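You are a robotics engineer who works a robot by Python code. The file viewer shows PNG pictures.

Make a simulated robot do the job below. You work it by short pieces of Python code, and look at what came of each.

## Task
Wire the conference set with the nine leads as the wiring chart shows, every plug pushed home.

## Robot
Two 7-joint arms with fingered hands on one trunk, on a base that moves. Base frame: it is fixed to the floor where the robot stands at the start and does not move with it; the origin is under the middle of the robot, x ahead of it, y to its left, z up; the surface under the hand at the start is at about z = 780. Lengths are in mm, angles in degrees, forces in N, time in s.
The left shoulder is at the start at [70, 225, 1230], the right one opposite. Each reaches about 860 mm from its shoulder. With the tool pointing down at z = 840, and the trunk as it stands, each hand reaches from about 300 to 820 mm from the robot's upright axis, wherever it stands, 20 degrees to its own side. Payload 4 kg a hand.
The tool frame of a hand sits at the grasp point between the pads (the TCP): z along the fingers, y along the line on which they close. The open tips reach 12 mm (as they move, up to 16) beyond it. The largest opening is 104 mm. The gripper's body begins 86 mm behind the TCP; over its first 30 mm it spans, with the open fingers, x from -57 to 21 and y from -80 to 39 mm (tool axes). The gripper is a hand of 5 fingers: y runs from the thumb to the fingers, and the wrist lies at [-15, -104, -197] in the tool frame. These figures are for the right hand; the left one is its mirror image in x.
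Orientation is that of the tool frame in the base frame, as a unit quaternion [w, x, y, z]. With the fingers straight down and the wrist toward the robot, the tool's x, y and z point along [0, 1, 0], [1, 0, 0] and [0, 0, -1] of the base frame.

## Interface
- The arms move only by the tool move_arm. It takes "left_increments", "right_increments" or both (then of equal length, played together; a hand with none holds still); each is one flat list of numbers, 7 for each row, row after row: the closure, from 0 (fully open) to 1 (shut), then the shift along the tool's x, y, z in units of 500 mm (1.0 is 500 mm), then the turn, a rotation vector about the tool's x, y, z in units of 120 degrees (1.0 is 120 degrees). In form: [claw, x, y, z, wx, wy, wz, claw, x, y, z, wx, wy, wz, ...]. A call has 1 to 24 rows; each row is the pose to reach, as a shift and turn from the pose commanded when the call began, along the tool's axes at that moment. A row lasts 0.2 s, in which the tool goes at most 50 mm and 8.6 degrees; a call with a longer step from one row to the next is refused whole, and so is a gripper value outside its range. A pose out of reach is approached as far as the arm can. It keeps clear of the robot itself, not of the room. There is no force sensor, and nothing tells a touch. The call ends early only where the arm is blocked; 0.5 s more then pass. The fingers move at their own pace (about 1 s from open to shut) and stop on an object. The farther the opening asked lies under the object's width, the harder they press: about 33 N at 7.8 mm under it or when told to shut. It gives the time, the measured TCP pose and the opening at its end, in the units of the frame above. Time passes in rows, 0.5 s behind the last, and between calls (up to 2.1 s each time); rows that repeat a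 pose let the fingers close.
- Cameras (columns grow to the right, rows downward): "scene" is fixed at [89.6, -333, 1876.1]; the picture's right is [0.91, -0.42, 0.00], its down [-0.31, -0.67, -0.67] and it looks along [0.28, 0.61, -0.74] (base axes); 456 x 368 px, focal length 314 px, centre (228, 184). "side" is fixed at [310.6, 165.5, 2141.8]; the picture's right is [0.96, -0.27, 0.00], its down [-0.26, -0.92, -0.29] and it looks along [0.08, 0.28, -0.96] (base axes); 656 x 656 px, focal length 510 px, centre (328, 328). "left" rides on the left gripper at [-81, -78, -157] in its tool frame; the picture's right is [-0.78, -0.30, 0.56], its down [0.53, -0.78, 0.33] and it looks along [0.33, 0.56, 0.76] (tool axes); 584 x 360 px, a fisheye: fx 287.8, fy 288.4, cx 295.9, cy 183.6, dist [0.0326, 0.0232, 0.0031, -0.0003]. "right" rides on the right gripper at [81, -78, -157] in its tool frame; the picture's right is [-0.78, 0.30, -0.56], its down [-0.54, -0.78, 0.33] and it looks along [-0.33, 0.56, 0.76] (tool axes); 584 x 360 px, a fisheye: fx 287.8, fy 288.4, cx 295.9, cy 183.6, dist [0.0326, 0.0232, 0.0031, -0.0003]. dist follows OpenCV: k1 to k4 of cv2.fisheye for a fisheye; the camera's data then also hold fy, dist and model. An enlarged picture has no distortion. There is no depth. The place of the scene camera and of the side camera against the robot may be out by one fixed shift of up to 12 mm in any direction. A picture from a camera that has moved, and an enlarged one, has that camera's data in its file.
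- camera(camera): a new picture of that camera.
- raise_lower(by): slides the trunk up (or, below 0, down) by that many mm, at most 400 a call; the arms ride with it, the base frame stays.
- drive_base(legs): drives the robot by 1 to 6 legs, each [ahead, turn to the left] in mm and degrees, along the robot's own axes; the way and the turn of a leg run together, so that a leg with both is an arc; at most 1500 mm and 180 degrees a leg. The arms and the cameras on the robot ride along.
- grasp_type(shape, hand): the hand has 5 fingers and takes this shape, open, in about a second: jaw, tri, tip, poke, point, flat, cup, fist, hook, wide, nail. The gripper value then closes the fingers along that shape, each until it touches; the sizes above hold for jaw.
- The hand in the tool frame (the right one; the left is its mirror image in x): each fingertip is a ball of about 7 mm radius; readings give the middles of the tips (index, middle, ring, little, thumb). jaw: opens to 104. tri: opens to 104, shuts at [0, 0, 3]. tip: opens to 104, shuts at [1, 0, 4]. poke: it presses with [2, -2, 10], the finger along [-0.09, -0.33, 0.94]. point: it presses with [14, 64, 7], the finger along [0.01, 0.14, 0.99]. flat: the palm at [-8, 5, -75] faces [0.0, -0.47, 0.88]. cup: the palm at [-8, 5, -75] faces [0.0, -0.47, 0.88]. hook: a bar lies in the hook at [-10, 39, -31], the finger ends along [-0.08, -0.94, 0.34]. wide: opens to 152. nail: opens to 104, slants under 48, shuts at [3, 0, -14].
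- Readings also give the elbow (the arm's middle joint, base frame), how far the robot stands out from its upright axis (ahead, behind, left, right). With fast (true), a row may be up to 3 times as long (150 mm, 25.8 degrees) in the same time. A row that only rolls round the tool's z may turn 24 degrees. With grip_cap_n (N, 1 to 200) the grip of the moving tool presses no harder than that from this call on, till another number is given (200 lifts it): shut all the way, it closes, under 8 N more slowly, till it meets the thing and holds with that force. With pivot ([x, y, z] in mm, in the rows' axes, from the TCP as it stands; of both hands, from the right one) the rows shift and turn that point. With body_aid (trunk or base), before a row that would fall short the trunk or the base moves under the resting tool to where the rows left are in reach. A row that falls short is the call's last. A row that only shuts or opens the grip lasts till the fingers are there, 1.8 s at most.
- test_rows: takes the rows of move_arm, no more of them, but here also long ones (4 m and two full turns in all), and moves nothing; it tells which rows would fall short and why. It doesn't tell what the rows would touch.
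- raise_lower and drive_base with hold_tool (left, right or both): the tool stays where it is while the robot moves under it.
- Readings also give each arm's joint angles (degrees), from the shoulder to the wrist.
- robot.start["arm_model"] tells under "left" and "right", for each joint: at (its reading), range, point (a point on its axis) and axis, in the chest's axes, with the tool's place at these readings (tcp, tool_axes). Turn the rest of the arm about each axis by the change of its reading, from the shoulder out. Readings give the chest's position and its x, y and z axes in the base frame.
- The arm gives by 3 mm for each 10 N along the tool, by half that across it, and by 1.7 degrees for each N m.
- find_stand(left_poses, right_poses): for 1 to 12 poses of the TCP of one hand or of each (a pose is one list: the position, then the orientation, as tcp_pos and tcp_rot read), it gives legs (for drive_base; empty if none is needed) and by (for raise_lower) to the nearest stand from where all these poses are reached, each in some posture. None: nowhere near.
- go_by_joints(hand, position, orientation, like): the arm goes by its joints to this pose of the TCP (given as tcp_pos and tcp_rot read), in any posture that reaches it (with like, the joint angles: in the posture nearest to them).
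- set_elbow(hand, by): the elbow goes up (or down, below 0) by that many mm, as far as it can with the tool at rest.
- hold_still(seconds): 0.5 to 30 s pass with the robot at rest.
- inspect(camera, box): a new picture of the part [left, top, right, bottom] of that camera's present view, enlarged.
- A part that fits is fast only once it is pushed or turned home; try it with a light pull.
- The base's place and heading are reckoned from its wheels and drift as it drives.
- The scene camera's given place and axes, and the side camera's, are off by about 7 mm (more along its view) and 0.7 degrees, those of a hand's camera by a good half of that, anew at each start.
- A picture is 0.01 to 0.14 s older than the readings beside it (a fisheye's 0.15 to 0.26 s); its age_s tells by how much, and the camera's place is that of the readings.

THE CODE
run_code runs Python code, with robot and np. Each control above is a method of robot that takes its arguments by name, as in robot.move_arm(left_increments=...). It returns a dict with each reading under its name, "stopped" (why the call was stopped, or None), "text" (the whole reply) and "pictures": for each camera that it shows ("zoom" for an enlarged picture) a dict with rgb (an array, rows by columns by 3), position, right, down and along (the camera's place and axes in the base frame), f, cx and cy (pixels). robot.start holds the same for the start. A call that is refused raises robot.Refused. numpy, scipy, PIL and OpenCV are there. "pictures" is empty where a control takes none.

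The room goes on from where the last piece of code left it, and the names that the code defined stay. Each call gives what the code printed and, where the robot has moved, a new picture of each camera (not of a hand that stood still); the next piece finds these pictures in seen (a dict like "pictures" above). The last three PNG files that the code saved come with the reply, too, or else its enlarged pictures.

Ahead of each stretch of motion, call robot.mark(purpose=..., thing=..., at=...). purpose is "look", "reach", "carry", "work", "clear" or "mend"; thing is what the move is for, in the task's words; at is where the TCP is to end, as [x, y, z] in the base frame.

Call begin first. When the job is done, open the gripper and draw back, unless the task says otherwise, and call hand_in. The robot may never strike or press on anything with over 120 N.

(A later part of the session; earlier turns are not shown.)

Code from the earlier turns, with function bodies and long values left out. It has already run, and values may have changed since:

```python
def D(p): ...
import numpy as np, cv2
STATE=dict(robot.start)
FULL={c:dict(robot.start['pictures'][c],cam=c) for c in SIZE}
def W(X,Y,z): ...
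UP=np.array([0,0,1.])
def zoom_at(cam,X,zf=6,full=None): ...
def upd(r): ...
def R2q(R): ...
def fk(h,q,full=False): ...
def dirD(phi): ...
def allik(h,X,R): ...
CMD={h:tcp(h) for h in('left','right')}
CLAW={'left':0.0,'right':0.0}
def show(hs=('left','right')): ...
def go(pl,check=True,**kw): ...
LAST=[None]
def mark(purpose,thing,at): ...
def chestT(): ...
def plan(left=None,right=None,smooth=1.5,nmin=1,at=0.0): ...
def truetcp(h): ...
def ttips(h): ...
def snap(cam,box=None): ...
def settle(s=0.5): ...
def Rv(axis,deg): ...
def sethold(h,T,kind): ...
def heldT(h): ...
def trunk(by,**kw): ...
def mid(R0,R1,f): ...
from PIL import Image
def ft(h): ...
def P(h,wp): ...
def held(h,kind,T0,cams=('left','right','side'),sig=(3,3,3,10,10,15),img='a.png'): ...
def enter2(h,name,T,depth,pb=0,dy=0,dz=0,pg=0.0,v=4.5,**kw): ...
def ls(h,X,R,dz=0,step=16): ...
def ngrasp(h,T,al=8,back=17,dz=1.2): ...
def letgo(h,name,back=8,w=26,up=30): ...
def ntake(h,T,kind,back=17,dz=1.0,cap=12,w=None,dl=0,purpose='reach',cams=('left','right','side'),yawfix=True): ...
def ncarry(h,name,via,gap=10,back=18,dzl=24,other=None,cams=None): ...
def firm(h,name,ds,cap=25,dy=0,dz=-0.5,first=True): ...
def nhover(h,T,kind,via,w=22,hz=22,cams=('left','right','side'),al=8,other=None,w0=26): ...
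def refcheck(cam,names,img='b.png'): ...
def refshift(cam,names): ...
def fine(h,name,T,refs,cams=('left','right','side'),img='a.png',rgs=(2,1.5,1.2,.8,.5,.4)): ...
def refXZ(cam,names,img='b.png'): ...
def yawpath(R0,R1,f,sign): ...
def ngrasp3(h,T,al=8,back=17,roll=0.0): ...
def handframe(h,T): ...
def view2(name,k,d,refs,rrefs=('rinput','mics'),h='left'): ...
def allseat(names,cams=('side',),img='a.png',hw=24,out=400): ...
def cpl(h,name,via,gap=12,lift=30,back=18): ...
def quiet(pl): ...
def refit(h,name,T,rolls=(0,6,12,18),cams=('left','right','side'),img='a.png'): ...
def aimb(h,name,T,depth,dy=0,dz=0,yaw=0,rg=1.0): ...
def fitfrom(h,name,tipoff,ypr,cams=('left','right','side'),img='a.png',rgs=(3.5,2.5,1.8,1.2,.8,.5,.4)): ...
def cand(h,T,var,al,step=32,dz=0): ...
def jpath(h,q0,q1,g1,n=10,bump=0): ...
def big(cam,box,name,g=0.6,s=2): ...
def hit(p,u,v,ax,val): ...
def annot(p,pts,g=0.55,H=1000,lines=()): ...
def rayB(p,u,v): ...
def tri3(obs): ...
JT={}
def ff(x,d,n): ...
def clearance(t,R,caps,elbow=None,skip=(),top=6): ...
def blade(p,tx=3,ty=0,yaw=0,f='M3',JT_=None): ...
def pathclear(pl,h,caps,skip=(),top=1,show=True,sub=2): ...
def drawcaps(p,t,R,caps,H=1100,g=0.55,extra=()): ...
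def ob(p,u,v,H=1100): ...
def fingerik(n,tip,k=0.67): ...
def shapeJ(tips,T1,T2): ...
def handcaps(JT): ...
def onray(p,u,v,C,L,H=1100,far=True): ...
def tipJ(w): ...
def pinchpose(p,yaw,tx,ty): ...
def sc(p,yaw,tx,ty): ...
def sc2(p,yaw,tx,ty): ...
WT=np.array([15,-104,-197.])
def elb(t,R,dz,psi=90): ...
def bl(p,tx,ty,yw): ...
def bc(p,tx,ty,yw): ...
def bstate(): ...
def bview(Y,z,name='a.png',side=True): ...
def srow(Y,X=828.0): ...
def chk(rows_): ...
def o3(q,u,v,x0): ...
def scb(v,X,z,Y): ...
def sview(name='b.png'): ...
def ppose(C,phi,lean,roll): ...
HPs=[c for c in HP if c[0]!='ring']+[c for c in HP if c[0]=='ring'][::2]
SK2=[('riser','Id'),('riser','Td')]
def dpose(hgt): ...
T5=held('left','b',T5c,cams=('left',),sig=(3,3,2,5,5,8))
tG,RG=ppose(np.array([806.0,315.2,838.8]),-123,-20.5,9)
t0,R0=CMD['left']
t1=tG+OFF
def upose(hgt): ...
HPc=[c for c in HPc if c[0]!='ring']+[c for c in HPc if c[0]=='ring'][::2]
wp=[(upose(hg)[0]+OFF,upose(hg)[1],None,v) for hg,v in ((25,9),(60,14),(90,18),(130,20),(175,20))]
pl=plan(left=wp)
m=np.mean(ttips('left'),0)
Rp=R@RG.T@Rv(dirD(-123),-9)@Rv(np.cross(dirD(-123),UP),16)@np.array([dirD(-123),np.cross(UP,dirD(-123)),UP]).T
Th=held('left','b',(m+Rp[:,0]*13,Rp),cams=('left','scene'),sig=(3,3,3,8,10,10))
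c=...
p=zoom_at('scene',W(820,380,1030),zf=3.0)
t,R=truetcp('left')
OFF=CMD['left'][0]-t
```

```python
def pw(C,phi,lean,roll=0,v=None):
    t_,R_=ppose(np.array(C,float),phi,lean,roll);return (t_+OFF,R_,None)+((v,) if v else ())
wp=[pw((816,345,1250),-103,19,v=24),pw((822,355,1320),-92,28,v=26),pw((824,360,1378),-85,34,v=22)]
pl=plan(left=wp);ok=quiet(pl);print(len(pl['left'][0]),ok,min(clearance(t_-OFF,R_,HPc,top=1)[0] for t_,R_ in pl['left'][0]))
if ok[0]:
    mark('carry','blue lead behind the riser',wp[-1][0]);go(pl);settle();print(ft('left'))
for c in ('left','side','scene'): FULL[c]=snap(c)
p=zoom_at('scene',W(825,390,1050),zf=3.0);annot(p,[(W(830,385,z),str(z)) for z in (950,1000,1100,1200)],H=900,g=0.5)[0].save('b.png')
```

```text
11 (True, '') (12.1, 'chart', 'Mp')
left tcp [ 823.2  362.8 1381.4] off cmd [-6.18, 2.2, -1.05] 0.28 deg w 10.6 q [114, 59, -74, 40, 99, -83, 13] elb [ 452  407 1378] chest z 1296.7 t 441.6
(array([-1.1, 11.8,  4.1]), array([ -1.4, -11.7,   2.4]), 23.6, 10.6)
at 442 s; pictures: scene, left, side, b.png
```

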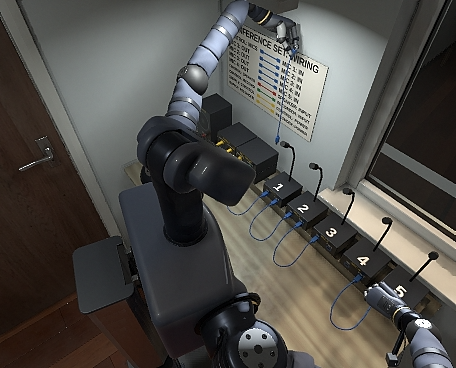

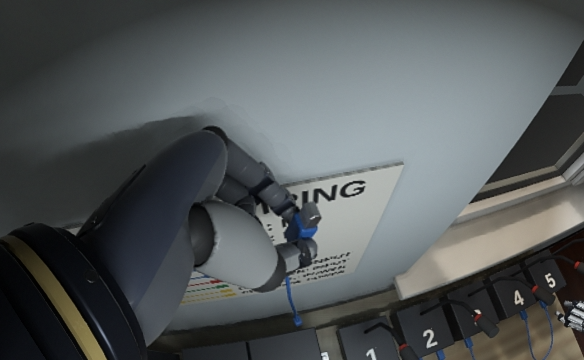

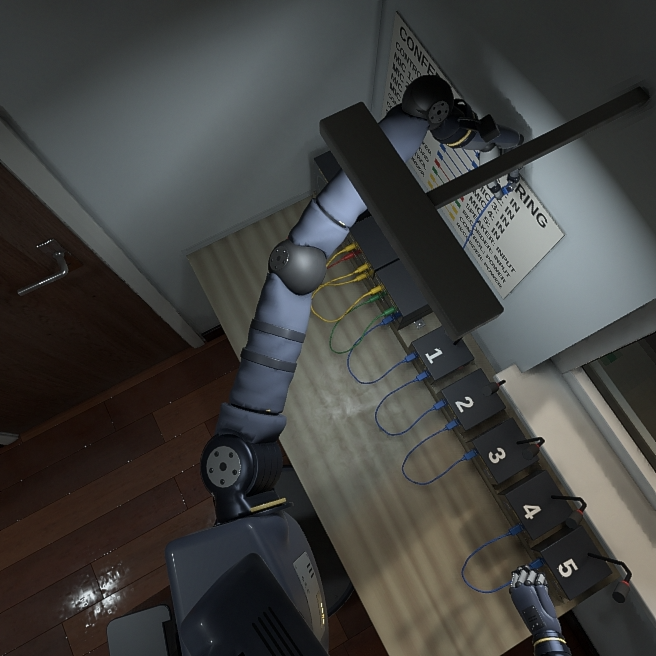

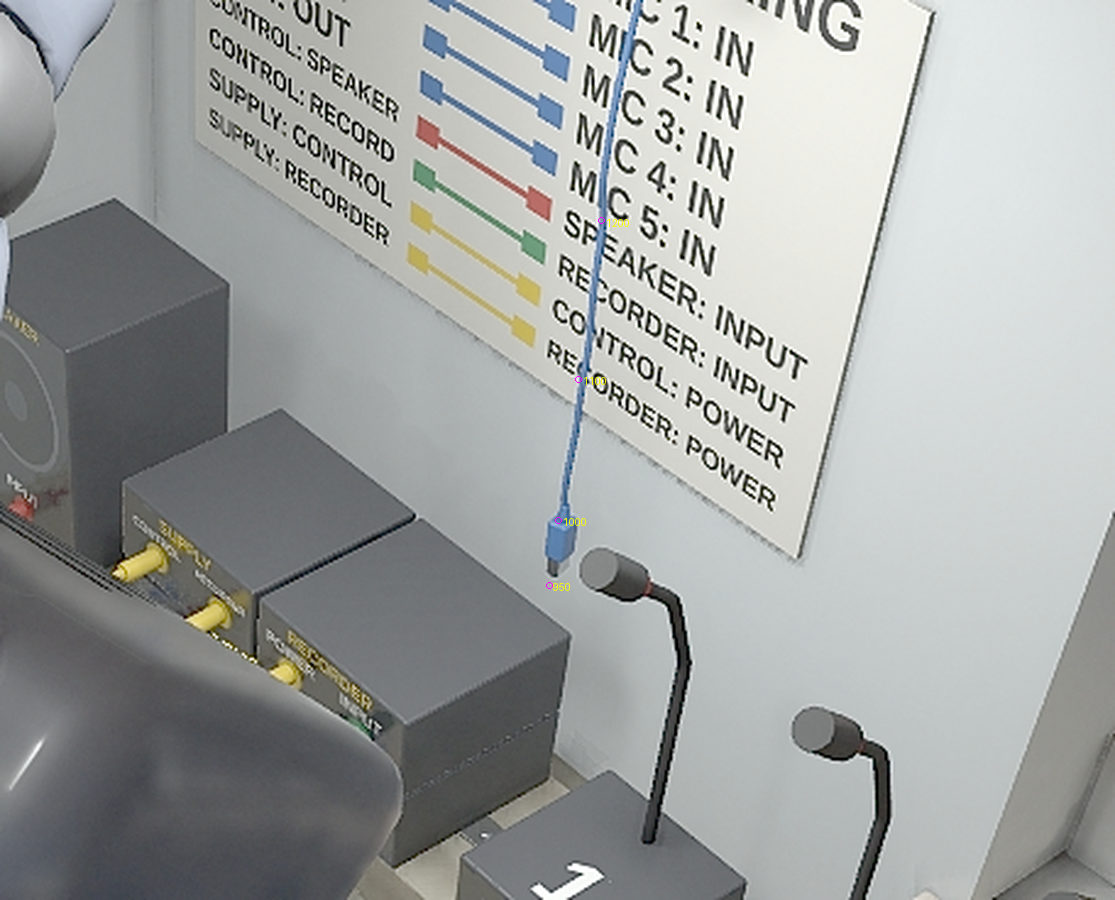

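```python
t,R=truetcp('left');OFF=np.array(W(4,-1,1)-W(0,0,0))
wp=[pw((815,338,1392),-86,44,v=16),pw((745,322,1388),-88,50,v=24),pw((660,335,1378),-88,52,v=28),pw((540,395,1335),-90,52,v=30),pw((435,440,1262),-90,50,v=26),pw((412,445,1218),-90,50,v=16)]
pl=plan(left=wp,smooth=2);ok=quiet(pl);print(len(pl['left'][0]),ok)
print('top',max(max(D(t_+R_@WT)[2]+39,D(t_+R_@JT['cam'])[2]+22) for t_,R_ in pl['left'][0]))
for t_,R_ in pl['left'][0][::3]:
    e,q,L=elb(t_,R_,0);print(D(t_).round(),round(L),None if q is None else (q.astype(int),e.round()))
```

```text
23 (True, '')
top 1597.9060050501687
[ 828.  357. 1384.] 619 (array([ 130,   56, -116,   37,  128,  -74,    8]), array([ 435.,  404., 1418.]))
[ 789.  332. 1394.] 586 (array([ 142,   65, -127,   55,  138,  -68,   15]), array([ 389.,  444., 1407.]))
[ 715.  329. 1387.] 529 (array([-21,  98,  49,  75, 127, -69,  27]), array([ 332.,  487., 1351.]))
[ 635.  351. 1370.] 486 (array([ 89,  98, -55,  88, 126, -74,  29]), array([ 268.,  507., 1309.]))
[ 560.  389. 1343.] 466 (array([-56,  71,  99,  94, 124, -85,  27]), array([ 223.,  507., 1252.]))
[ 497.  417. 1305.] 451 (array([-59,  59, 101,  97, 127, -89,  20]), array([ 163.,  496., 1225.]))
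[ 441.  440. 1263.] 444 (array([-59,  49, 100,  99, 127, -94,  13]), array([ 115.,  476., 1200.]))
[ 419.  446. 1225.] 439 (array([-60,  43,  97, 100, 128, -93,   6]), array([  86.,  459., 1190.]))
at 444 s; pictures: scene, side
```

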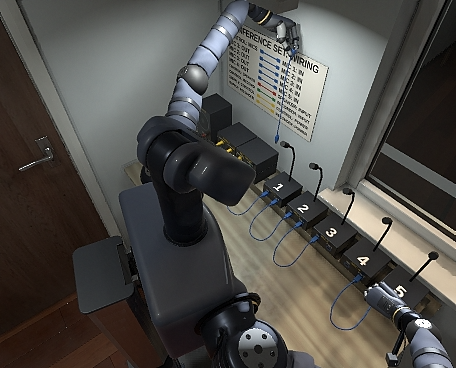

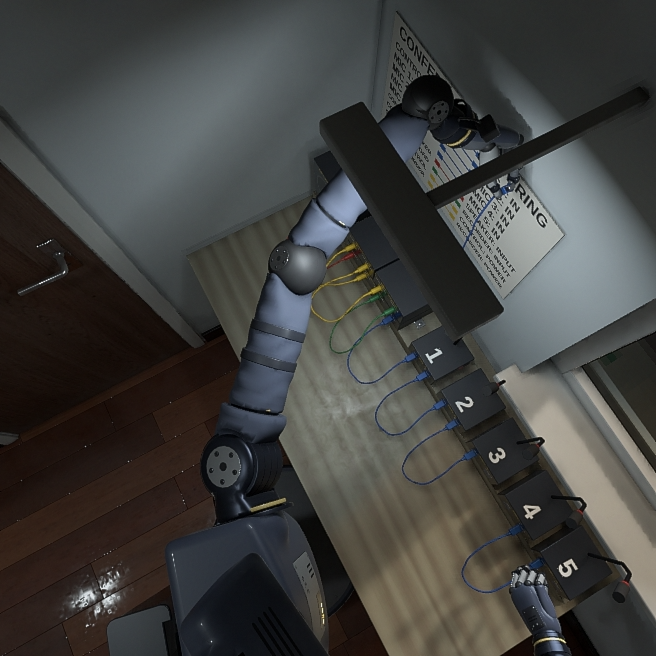

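```python
wp2=[pw((410,420,1185),-90,50,v=16),pw((406,325,1070),-90,50,v=26),pw((406,200,935),-90,46,v=28),pw((402,40,855),-90,26,v=28),pw((400,-110,820),-90,-4,v=26),pw((400,-205,800),-90,-24,v=18),pw((400,-222,789),-90,-27,v=8)]
pl_all=plan(left=wp+wp2,smooth=2);print(len(pl_all['left'][0]),quiet(pl_all))
for w_ in wp2:
    print(D(w_[0]).round(),end=' ');ls('left',w_[0],w_[1],step=48)
```

```text
58 (False, "hort: row 19, 23, 24 (row 19: the arm would meet the robot's body; short by 28.0 mm and 5.0 degrees; no cl")
[ 415.  422. 1188.]    L 412
   52.0 [-52  38  91 107 122 -93   7] elbow [  82  438 1149]
[ 411.  327. 1073.]    L 337
   52.0 [-44  20  72 123 108 -85   3] elbow [  49  353 1077]
[411. 201. 938.]    L 302
   52.0 [-44   1  43 131  81 -69  -8] elbow [  13  251 1053]
[407.  40. 859.]    L 281
   52.0 [-19  51 -47 135 157  54 -81] elbow [ 220  434 1087]
   100.0 [  52   52 -129  135  152   75  -36] elbow [ 439  388 1156]
   4.0 [-44  13 -11 135   1 -45  39] elbow [  35  296 1053]
   52.0 [-19  51 -47 135 -22 -54  98] elbow [ 220  434 1087]
   100.0 [  52   52 -129  135  -27  -75  143] elbow [ 439  388 1156]
[ 405. -111.  824.]    L 406
   4.0 [   0    5  -65  108  145   97 -109] elbow [240 189 966]
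   100.0 [  71   -7 -132  108 -141   94  -32] elbow [ 509   56 1180]
   4.0 [  0   5 -65 108 -34 -97  70] elbow [240 189 966]
   52.0 [  38   10 -101  108    2 -108  109] elbow [ 428  172 1036]
   100.0 [  71   -7 -132  108   38  -94  147] elbow [ 509   56 1180]
[ 405. -207.  804.]    L 552
   4.0 [  11  -20  -68   68  141  105 -111] elbow [ 260   34 1001]
   4.0 [  11  -20  -68   68  -38 -105   68] elbow [ 260   34 1001]
   52.0 [  38  -18 -100   68   10 -112   96] elbow [ 382   19 1053]
[ 405. -224.  793.]    L 582
at 444 s; pictures: scene, side
```

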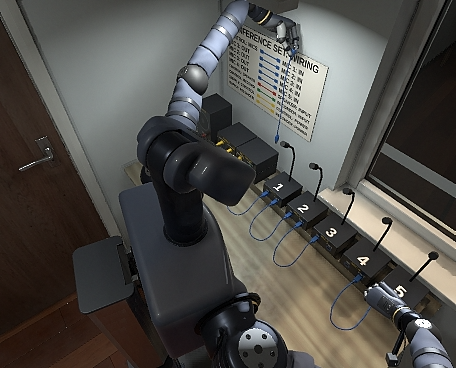

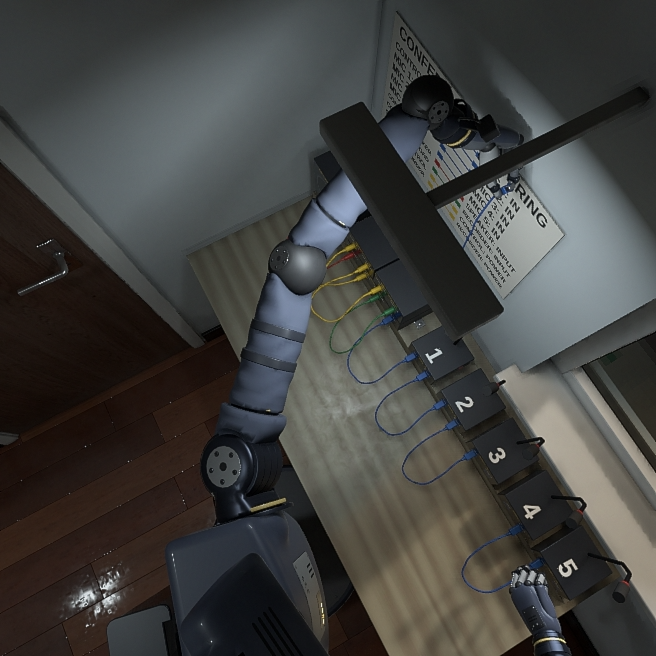

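```python
wp=[pw((815,338,1392),-86,44,v=16),pw((745,322,1388),-90,52,v=24),pw((640,305,1368),-100,62,v=28),pw((515,240,1295),-113,72,v=28),pw((430,190,1238),-120,76,v=22),pw((415,180,1216),-121,76,v=12)]
wp2=[pw((412,160,1180),-121,75,v=14),pw((410,115,1120),-120,72,v=22),pw((414,25,1005),-116,60,v=26),pw((425,-85,890),-104,44,v=26),pw((438,-180,822),-90,30,v=22),pw((442,-208,789),-85,25,v=10)]
for w_ in wp[2:]+wp2:
    e,q,L=elb(w_[0],w_[1],0,psi=70);print(D(w_[0]).round(),'wrist',D(w_[0]+w_[1]@WT).round(),round(L),None if q is None else (q.astype(int),e.round()))
pl=plan(left=wp,smooth=2);print(len(pl['left'][0]),quiet(pl))
pl_all=plan(left=wp+wp2,smooth=2);print(len(pl_all['left'][0]),quiet(pl_all))
print('top',max(max(D(t_+R_@WT)[2]+39,D(t_+R_@JT['cam'])[2]+22) for t_,R_ in pl['left'][0]))
```

```text
[ 645.  307. 1371.] wrist [ 574.  503. 1450.] 500 (array([ 91,  92, -63,  84, 140, -73,  22]), array([ 299.,  501., 1306.]))
[ 521.  241. 1297.] wrist [ 500.  459. 1344.] 395 (array([-52,  67,  74, 111, 148, -70,  19]), array([ 215.,  502., 1228.]))
[ 436.  191. 1240.] wrist [ 444.  412. 1273.] 320 (array([-51,  54,  64, 127, 147, -70,  15]), array([ 155.,  480., 1180.]))
[ 422.  181. 1218.] wrist [ 433.  402. 1251.] 308 (array([-51,  50,  60, 129, 144, -71,  13]), array([ 142.,  471., 1167.]))
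[ 418.  161. 1182.] wrist [ 429.  381. 1218.] 298 (array([-48,  48,  52, 131, 138, -68,  11]), array([ 137.,  462., 1150.]))
[ 416.  116. 1122.] wrist [ 422.  334. 1169.] 282 (array([-44,  45,  36, 135, 124, -61,   8]), array([ 136.,  448., 1127.]))
[ 420.   26. 1008.] wrist [ 405.  232. 1093.] 276 (array([-33,  48,   0, 136,  86, -37,  16]), array([ 178.,  444., 1105.]))
[431. -84. 893.] wrist [ 365.   84. 1025.] 320 (array([ 25,  49, -84, 127, -16, -42, 119]), array([ 375.,  388., 1089.]))
[ 443. -179.  826.] wrist [339. -68. 989.] 410 (array([  46,   16, -109,  107,   -8,  -77,  138]), array([ 465.,  204., 1070.]))
[ 447. -208.  793.] wrist [ 335. -120.  965.] 460 (array([  46,    6, -111,   95,   -2,  -80,  140]), array([ 457.,  148., 1063.]))
24 (True, '')
52 (False, "hort: row 22 (row 22: the arm would meet the robot's body; short by 9.0 mm and 2.0 degrees; another postur")
top 1597.886798591652
at 444 s; pictures: scene, side
```

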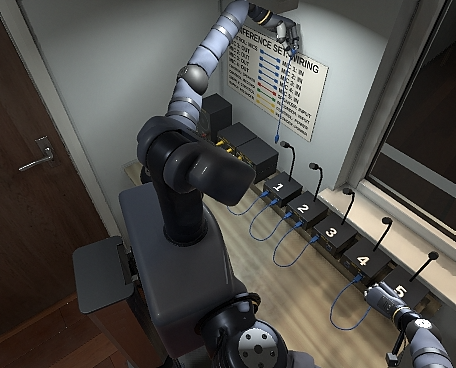

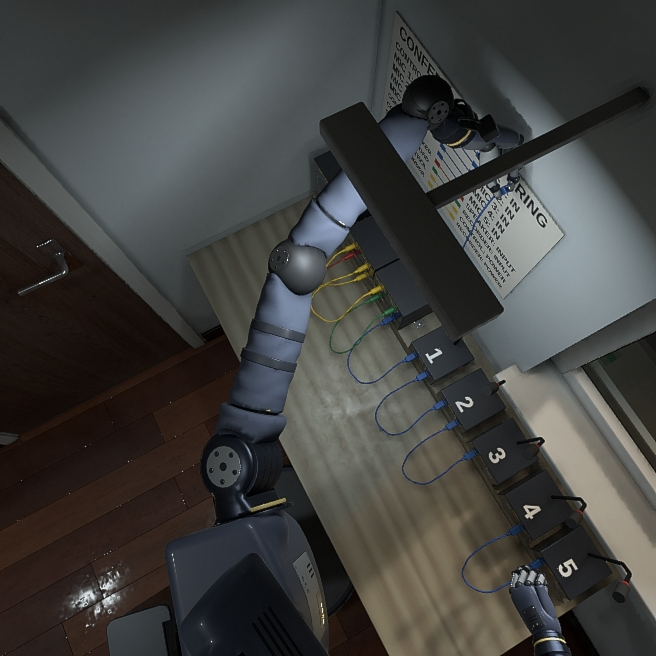

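```python
mark('carry','ninth blue lead',W(442,-208,789))
go(pl);print(ft('left'))
for c in ('left','side','scene','right'): FULL[c]=snap(c)
ims=[annot(zoom_at(c,W(415,175,830),zf=z),[(W(415,175,781),'x')],H=700,g=0.5)[0] for c,z in (('side',5),('right',4),('left',4))]
Image.fromarray(np.hstack([np.asarray(i) for i in ims])).resize((1800,600)).save('a.png')
```

```text
left tcp [ 415.8  181.4 1217.3] off cmd [-5.68, 0.14, -0.5] 0.39 deg w 10.6 q [105, 124, -107, 131, 158, -64, -1] elb [ 126  491 1240] chest z 1291.2 t 449.6
(array([-1.1, 11.8,  4.1]), array([ -1.4, -11.7,   2.4]), 23.6, 10.6)
at 450 s; pictures: scene, left, side, a.png
```

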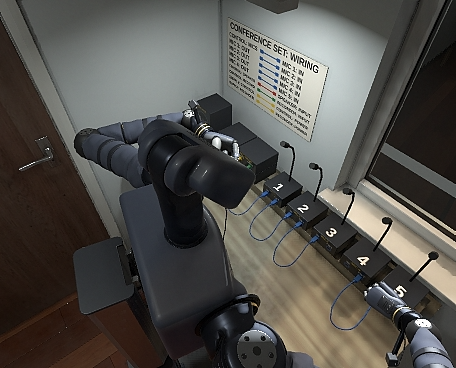

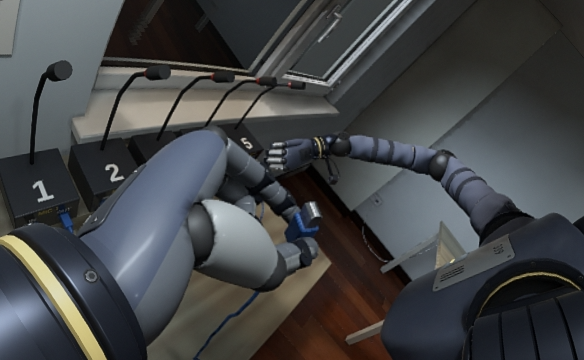

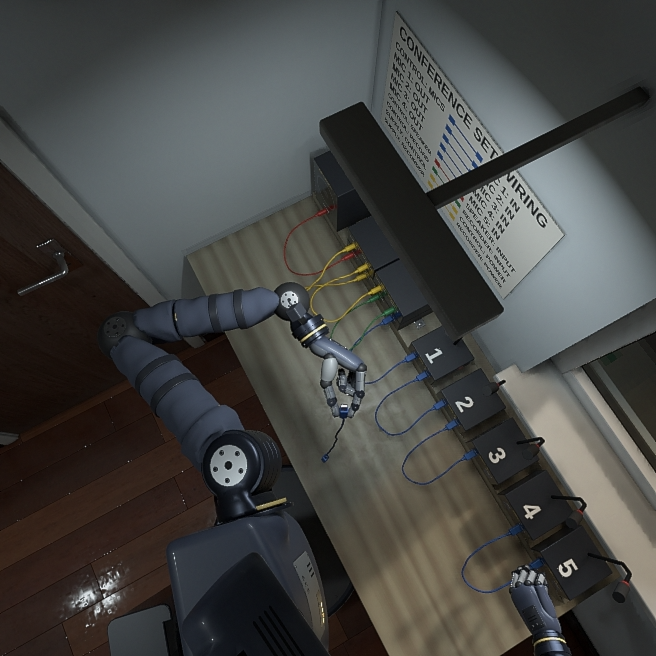

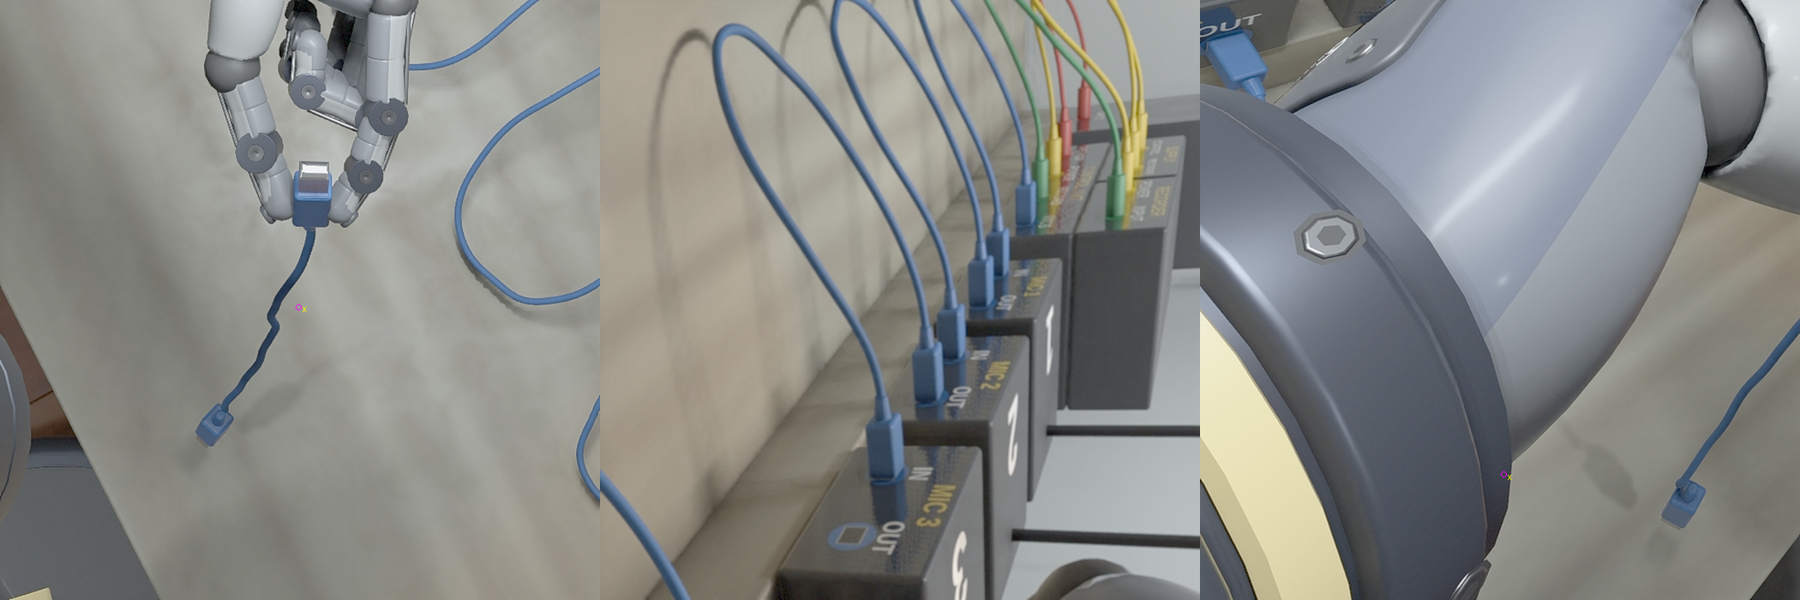

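```python
settle(2.5)
for c in ('left','side','scene'): FULL[c]=snap(c)
qa=zoom_at('side',W(405,165,820),zf=9);qb=zoom_at('left',W(405,165,820),zf=6);qc=zoom_at('scene',W(405,165,820),zf=8)
ims=[annot(q,[(W(405,165,820),'o'),(W(425,165,820),'+X'),(W(405,185,820),'+Y')],H=600,g=0.5)[0] for q in (qa,qb,qc)]
Image.fromarray(np.hstack([np.asarray(i) for i in ims])).save('a.png')
wp2=[pw((412,160,1180),-121,75,v=14),pw((410,115,1120),-120,72,v=22),pw((416,25,1005),-116,60,v=26),pw((430,-85,890),-106,44,v=26),pw((442,-180,822),-95,30,v=22),pw((445,-208,789),-90,25,v=10)]
pl=plan(left=wp2,smooth=2);print(len(pl['left'][0]),quiet(pl))
```

```text
30 (False, 'hort: row 10, 11, 12, 13, 14, 15, 16, 17, 18, 19, 20, 21, 22, 23, 24 (row 10: joint 3, 5 at its end (1 is')
at 456 s; pictures: scene, side, a.png
```

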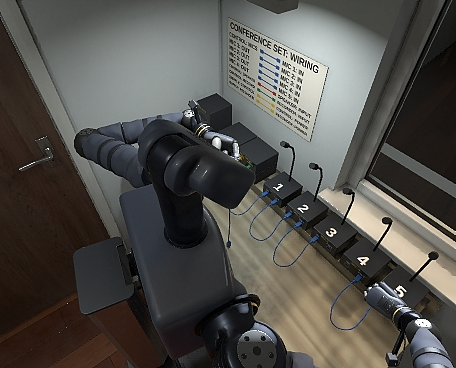

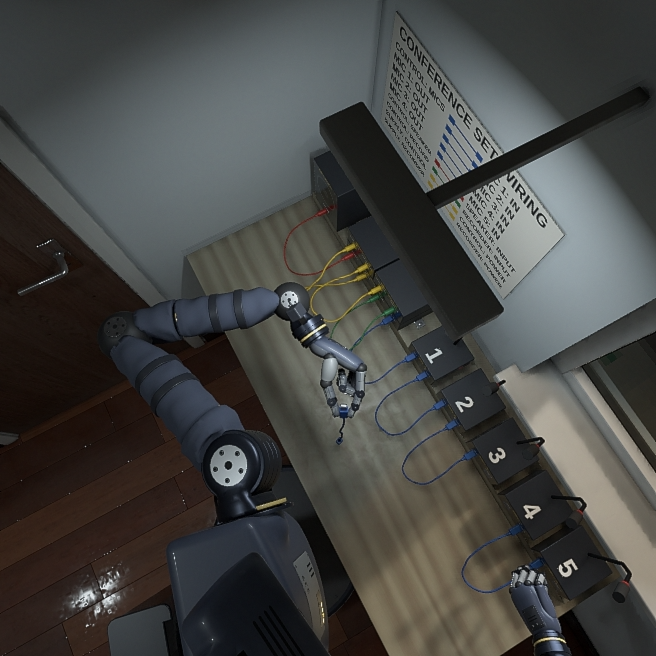

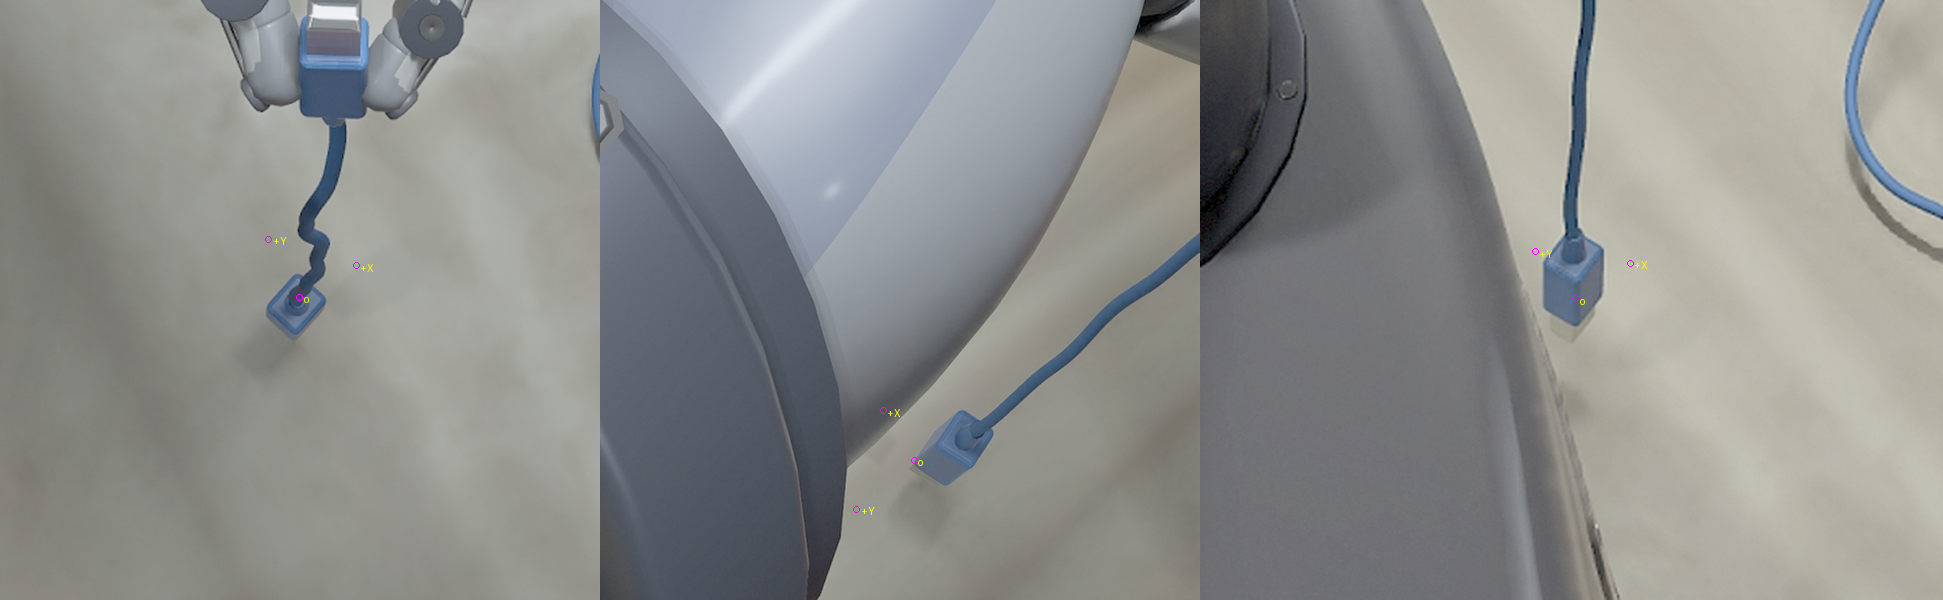

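```python
q0=np.array(STATE['left_joint angles']);print(q0)
def solsN(t_,R_):
    c,A=chestT();Q,ps,el,L=allik('left',A.T@(t_-c),A.T@R_)
    return [(p_,q,D(c+A@e)) for q,p_,e in zip(Q,ps,el) if q[1]<88 and q[5]<0 and 30<p_<140]
def jsim(q0,q1,n=8):
    c,A=chestT();out=[]
    for s in np.linspace(0,1,n+1):
        x,r,pts,_=fk('left',q0*(1-s)+q1*s,True);out.append(D(c+A@x).round().astype(int).tolist())
    return out
for C,phi,lean in (((416,25,1005),-116,60),((430,-85,890),-106,44),((420,100,1120),-120,72),((415,180,1216),-121,76),((450,-100,950),-100,40),((440,-170,840),-92,30)):
    t_,R_,_=pw(C,phi,lean);S=solsN(t_,R_)
    for p_,q,e in S[::max(1,len(S)//3)]: print(C,round(p_),q.astype(int),jsim(q0,q))
```

```text
[ 104.7  124.4 -106.8  130.7  157.5  -63.8   -1. ]
(416, 25, 1005) 32 [-28  16  14 136  78 -71  12] [[416, 182, 1217], [410, 163, 1178], [402, 139, 1141], [392, 103, 1110], [379, 58, 1090], [373, 12, 1082], [382, -19, 1078], [407, -19, 1059], [422, 26, 1008]]
(416, 25, 1005) 60 [-33  41   4 136  84 -45  17] [[416, 182, 1217], [419, 169, 1176], [418, 148, 1137], [411, 117, 1102], [400, 77, 1075], [390, 36, 1059], [390, 5, 1050], [404, -2, 1037], [422, 26, 1008]]
(416, 25, 1005) 88 [-30  67  -9 136  92 -18  18] [[416, 182, 1217], [429, 175, 1175], [436, 163, 1135], [438, 141, 1098], [434, 111, 1066], [425, 76, 1041], [418, 44, 1026], [416, 25, 1017], [422, 26, 1008]]
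(416, 25, 1005) 120 [  89   80 -143  136  -96  -11 -143] [[416, 182, 1217], [443, 206, 1087], [490, 265, 1007], [558, 309, 990], [621, 297, 1018], [645, 225, 1057], [608, 128, 1073], [521, 52, 1055], [422, 26, 1008]]
(430, -85, 890) 32 [-12  33 -37 127  14 -41  61] [[416, 182, 1217], [428, 178, 1141], [439, 176, 1073], [449, 156, 1013], [453, 113, 962], [447, 52, 924], [436, -14, 904], [431, -64, 899], [435, -84, 893]]
(430, -85, 890) 60 [ 13  48 -68 127  -5 -39 101] [[416, 182, 1217], [429, 183, 1133], [443, 193, 1060], [461, 194, 999], [478, 173, 947], [486, 126, 906], [480, 59, 880], [460, -16, 876], [435, -84, 893]]
(430, -85, 890) 88 [  50   48 -110  127  -22  -45  138] [[416, 182, 1217], [427, 179, 1126], [439, 192, 1047], [459, 203, 982], [484, 197, 932], [507, 161, 895], [513, 95, 873], [490, 8, 870], [435, -84, 893]]
(430, -85, 890) 116 [  76   33 -141  127  -30  -57  168] [[416, 182, 1217], [421, 171, 1122], [428, 179, 1038], [447, 192, 969], [479, 193, 918], [513, 163, 886], [530, 97, 870], [507, 6, 872], [436, -84, 893]]
(420, 100, 1120) 32 [-19  21  36 135 107 -88  26] [[416, 182, 1217], [407, 163, 1202], [398, 137, 1188], [388, 107, 1177], [380, 76, 1173], [379, 51, 1174], [391, 41, 1175], [413, 56, 1161], [426, 101, 1122]]
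(420, 100, 1120) 52 [-31  36  33 135 114 -70  19] [[416, 182, 1217], [412, 166, 1200], [406, 140, 1184], [396, 108, 1170], [385, 76, 1163], [381, 51, 1163], [390, 41, 1163], [410, 56, 1152], [426, 101, 1122]]
(420, 100, 1120) 72 [-45  51  34 135 126 -54   8] [[416, 182, 1217], [417, 169, 1200], [414, 144, 1182], [405, 112, 1166], [395, 80, 1157], [389, 55, 1154], [394, 46, 1153], [410, 59, 1144], [426, 101, 1122]]
(415, 180, 1216) 32 [-15  33  54 130 128 -94  38] [[416, 182, 1217], [411, 168, 1221], [405, 144, 1224], [397, 118, 1229], [391, 97, 1237], [392, 89, 1247], [402, 98, 1253], [417, 129, 1244], [421, 181, 1218]]
(415, 180, 1216) 48 [-29  41  55 130 134 -82  28] [[416, 182, 1217], [414, 170, 1218], [409, 145, 1219], [401, 116, 1222], [394, 94, 1228], [394, 85, 1238], [403, 95, 1243], [417, 127, 1237], [421, 181, 1218]]
(415, 180, 1216) 64 [-46  49  60 130 143 -73  17] [[416, 182, 1217], [415, 171, 1217], [412, 146, 1216], [404, 116, 1216], [396, 92, 1221], [396, 82, 1230], [405, 93, 1235], [417, 127, 1231], [422, 181, 1218]]
(450, -100, 950) 32 [  0  32 -45 136   4 -61  77] [[416, 182, 1217], [415, 176, 1140], [417, 177, 1073], [426, 166, 1016], [434, 129, 968], [437, 69, 935], [435, -3, 923], [438, -66, 933], [455, -99, 954]]
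(450, -100, 950) 60 [ 28  44 -75 136  -1 -60 107] [[416, 182, 1217], [416, 177, 1138], [419, 183, 1070], [431, 186, 1013], [449, 169, 966], [465, 125, 931], [471, 57, 912], [466, -23, 919], [455, -99, 954]]
(450, -100, 950) 88 [  63   42 -112  136   -7  -63  137] [[416, 182, 1217], [415, 170, 1137], [418, 174, 1066], [432, 179, 1008], [456, 172, 962], [482, 140, 931], [499, 78, 915], [492, -7, 921], [455, -99, 954]]
(450, -100, 950) 116 [  88   27 -139  136  -10  -67  166] [[416, 182, 1217], [414, 161, 1137], [415, 158, 1064], [430, 162, 1004], [459, 158, 959], [494, 130, 932], [517, 71, 922], [509, -12, 929], [455, -99, 954]]
(440, -170, 840) 32 [ 16  20 -74 113 -17 -70 103] [[416, 182, 1217], [425, 186, 1124], [437, 201, 1042], [459, 203, 970], [482, 176, 905], [495, 114, 850], [490, 23, 815], [469, -79, 812], [445, -169, 844]]
(440, -170, 840) 56 [ 37  22 -96 113 -11 -75 123] [[416, 182, 1217], [422, 181, 1127], [430, 195, 1045], [448, 204, 974], [474, 191, 911], [497, 144, 857], [504, 59, 819], [486, -52, 811], [445, -169, 844]]
(440, -170, 840) 80 [  56   16 -117  113   -3  -78  144] [[416, 182, 1217], [420, 174, 1131], [426, 181, 1050], [441, 190, 978], [466, 183, 916], [495, 146, 865], [512, 69, 829], [499, -43, 817], [445, -169, 844]]
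(440, -170, 840) 104 [  72    4 -134  113    4  -78  165] [[416, 182, 1217], [420, 165, 1135], [424, 163, 1056], [436, 167, 984], [461, 163, 922], [493, 132, 873], [517, 61, 839], [507, -46, 827], [445, -169, 844]]
at 456 s; pictures: none, as the robot has not moved
```

```python
t_,R_,_=pw((416,15,1005),-116,60);S=solsN(t_,R_);p_,q1,e=min(S,key=lambda x:abs(x[0]-72));print(p_,q1.round(),jsim(q0,q1))
def byjoints(h,t_,R_,q1):
    r=robot.go_by_joints(hand=h,position=[float(x) for x in t_],orientation=[float(x) for x in R2q(R_)],like=[float(x) for x in q1]);upd(r);LAST[0]=r
    CMD[h]=(t_,R_);show((h,));return r
mark('carry','ninth blue lead',W(442,-208,789))
r=byjoints('left',t_,R_,q1);print(ft('left'))
for c in ('left','side','scene'): FULL[c]=snap(c)
annot(zoom_at('side',W(410,130,790),zf=4),[],H=900,g=0.5)[0].save('a.png')
```

```text
72.0 [-31.  54.  -5. 137.  84. -32.  22.] [[416, 182, 1217], [424, 172, 1174], [427, 156, 1133], [425, 129, 1096], [417, 93, 1065], [407, 53, 1044], [402, 20, 1032], [408, 4, 1023], [422, 16, 1008]]
left tcp [ 420.5   16.2 1006.7] off cmd [-1.63, 0.04, -0.95] 0.27 deg w 10.9 q [-30, 55, -7, 136, 84, -31, 22] elb [ 205  459 1119] chest z 1297.0 t 460.7
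(array([-2. , 10.6,  4. ]), array([ -1.4, -11.7,   2.4]), 22.4, 10.9)
at 461 s; pictures: scene, left, side, a.png
```

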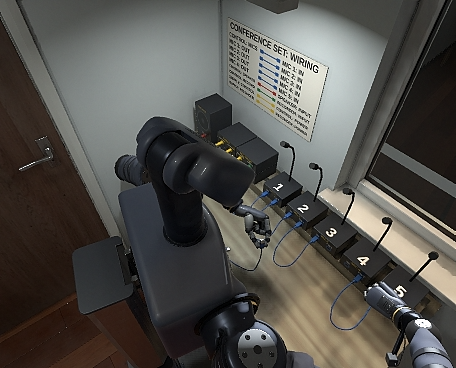

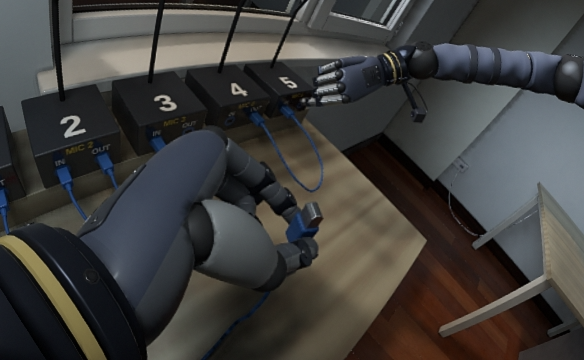

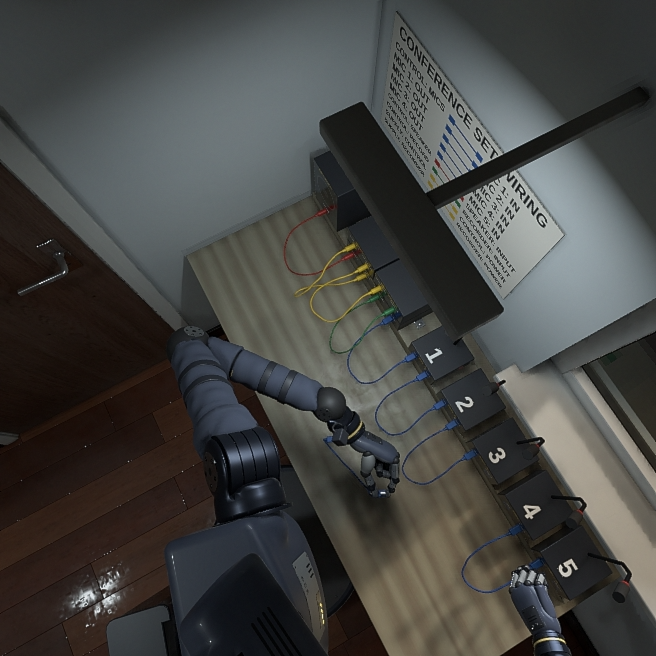

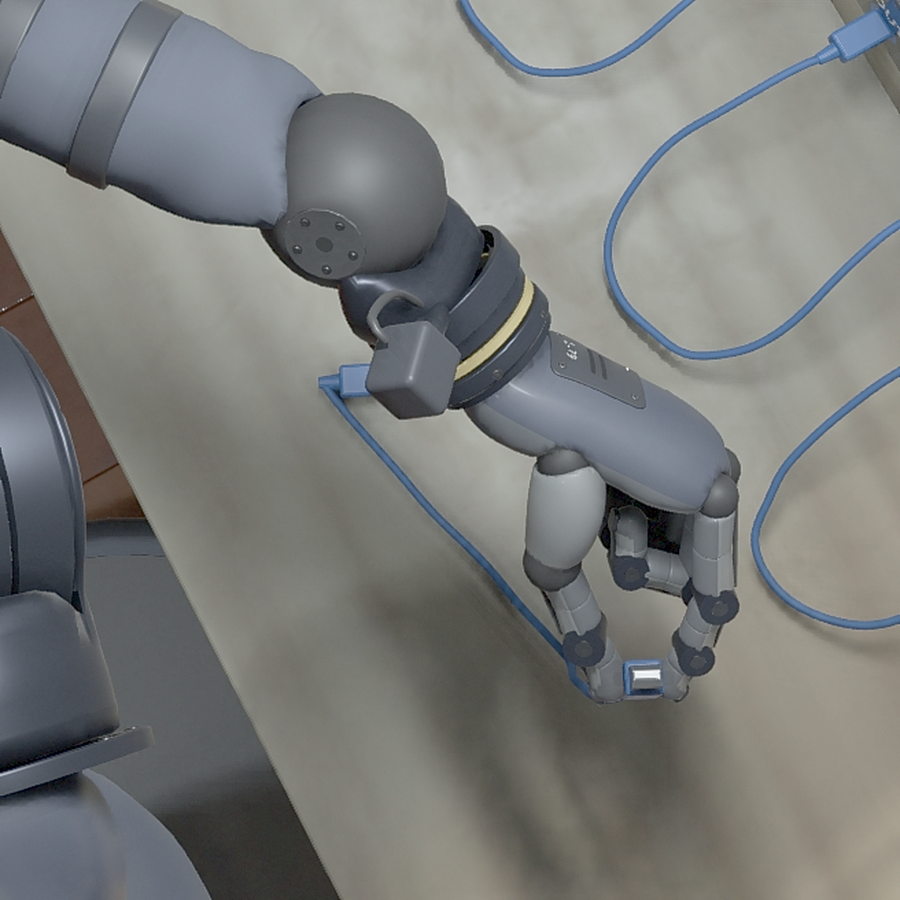

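```python
OFF=CMD['left'][0]-truetcp('left')[0];print(D(OFF))
for Xe,phe,le in ((430,-90,25),(440,-95,25),(445,-100,22),(450,-105,25)):
    wp2=[pw((Xe-12,-75,905),-110,46,v=26),pw((Xe-3,-175,835),phe-4,30,v=22),pw((Xe,-212,812),phe,le,v=12)]
    pl=plan(left=wp2,smooth=2);print(Xe,phe,le,len(pl['left'][0]),quiet(pl))
Th=held('left','b',heldT('left'),cams=('left','side'),sig=(3,3,3,8,10,10));sethold('left',Th,'b')
t,R=truetcp('left');print('plug axis in tool',R.T@Th[1][:,0]*10)
```

```text
[2.3 0.3 0.5]
430 -90 25 17 (True, '')
440 -95 25 17 (True, '')
445 -100 22 17 (True, '')
450 -105 25 17 (True, '')
shoulder [419.27, 15.7, 1022.32] yaw/pitch/roll [58.6, 86.0, -0.4] [0.7 0.6 0.2 1.  0.4 0.6] [('left', 102, 0.08), ('side', 89, 0.21)]
tips in plug [[-15.6, 11.2, -3.0], [-15.4, -11.1, -1.3]]
plug axis in tool [-8.3  0.1 -5.6]
at 461 s; pictures: scene, side, a.png
```

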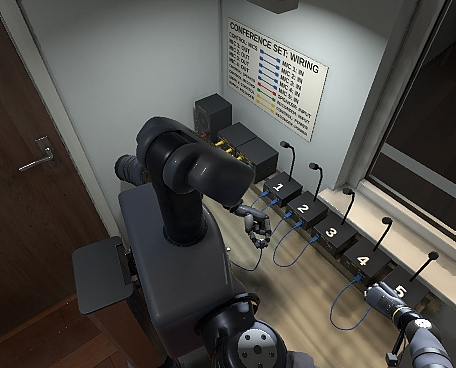

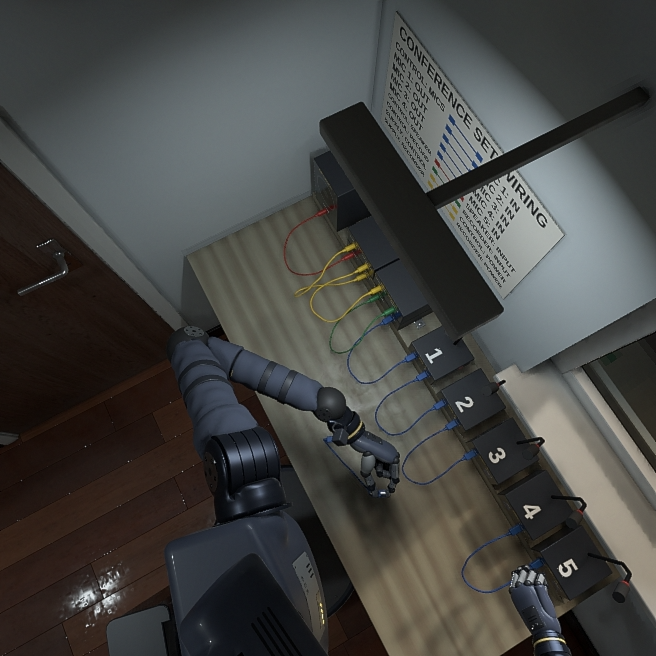

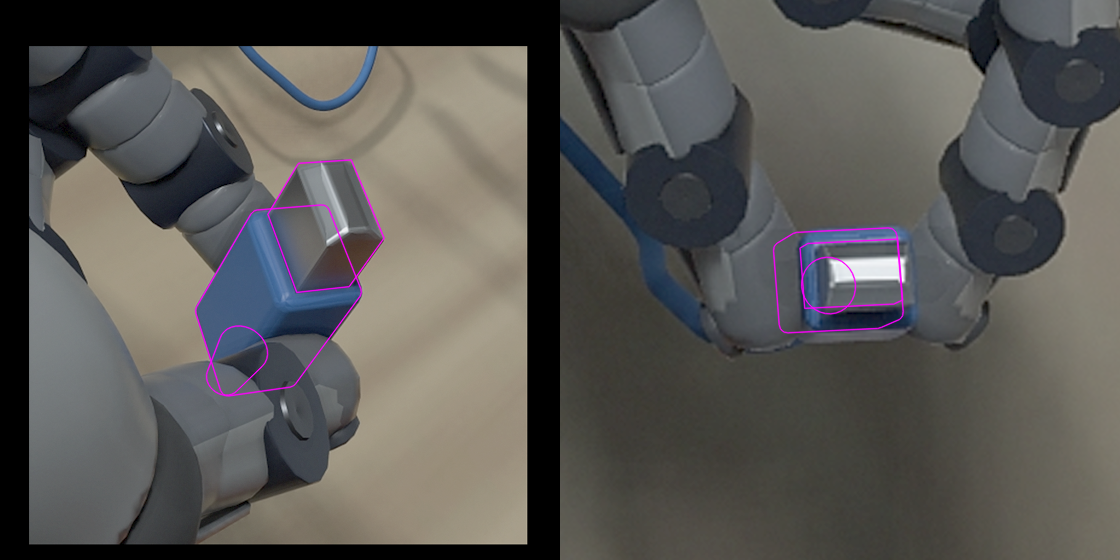

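```python
wp2=[pw((418,-75,905),-110,44,v=26),pw((425,-170,838),-96,20,v=22),pw((428,-208,806),-91,6,v=12)]
pl=plan(left=wp2,smooth=2);ok=quiet(pl);print(len(pl['left'][0]),ok)
if ok[0]:
    mark('carry','ninth blue lead',W(428,-216,790));go(pl);settle();print(ft('left'))
    OFF=CMD['left'][0]-truetcp('left')[0];print(D(OFF))
    for c in ('left','side','scene'): FULL[c]=snap(c)
    annot(zoom_at('side',W(410,-20,790),zf=2.6),[],H=1000,g=0.5)[0].save('b.png')
    Th=held('left','b',heldT('left'),cams=('left','side'),sig=(3,3,3,8,10,10))
```

```text
17 (True, '')
left tcp [ 431.4 -207.6  811. ] off cmd [0.17, -0.3, 1.2] 0.30 deg w 10.1 q [1, -7, -59, 94, -35, -82, 72] elb [229 121 968] chest z 1294.5 t 464.5
(array([-1.4, 10. ,  2.6]), array([ -1. , -13. ,   3.5]), 23.0, 10.1)
[ 0.3  0.9 -2.1]
shoulder [427.81, -221.25, 819.34] yaw/pitch/roll [-94.0, 39.0, 1.8] [1.1 0.7 0.8 1.3 1.6 1.3] [('left', 100, 0.05)]
tips in plug [[-16.0, 12.6, -1.3], [-15.8, -10.4, -1.7]]
at 465 s; pictures: scene, left, side, b.png, a.png
```

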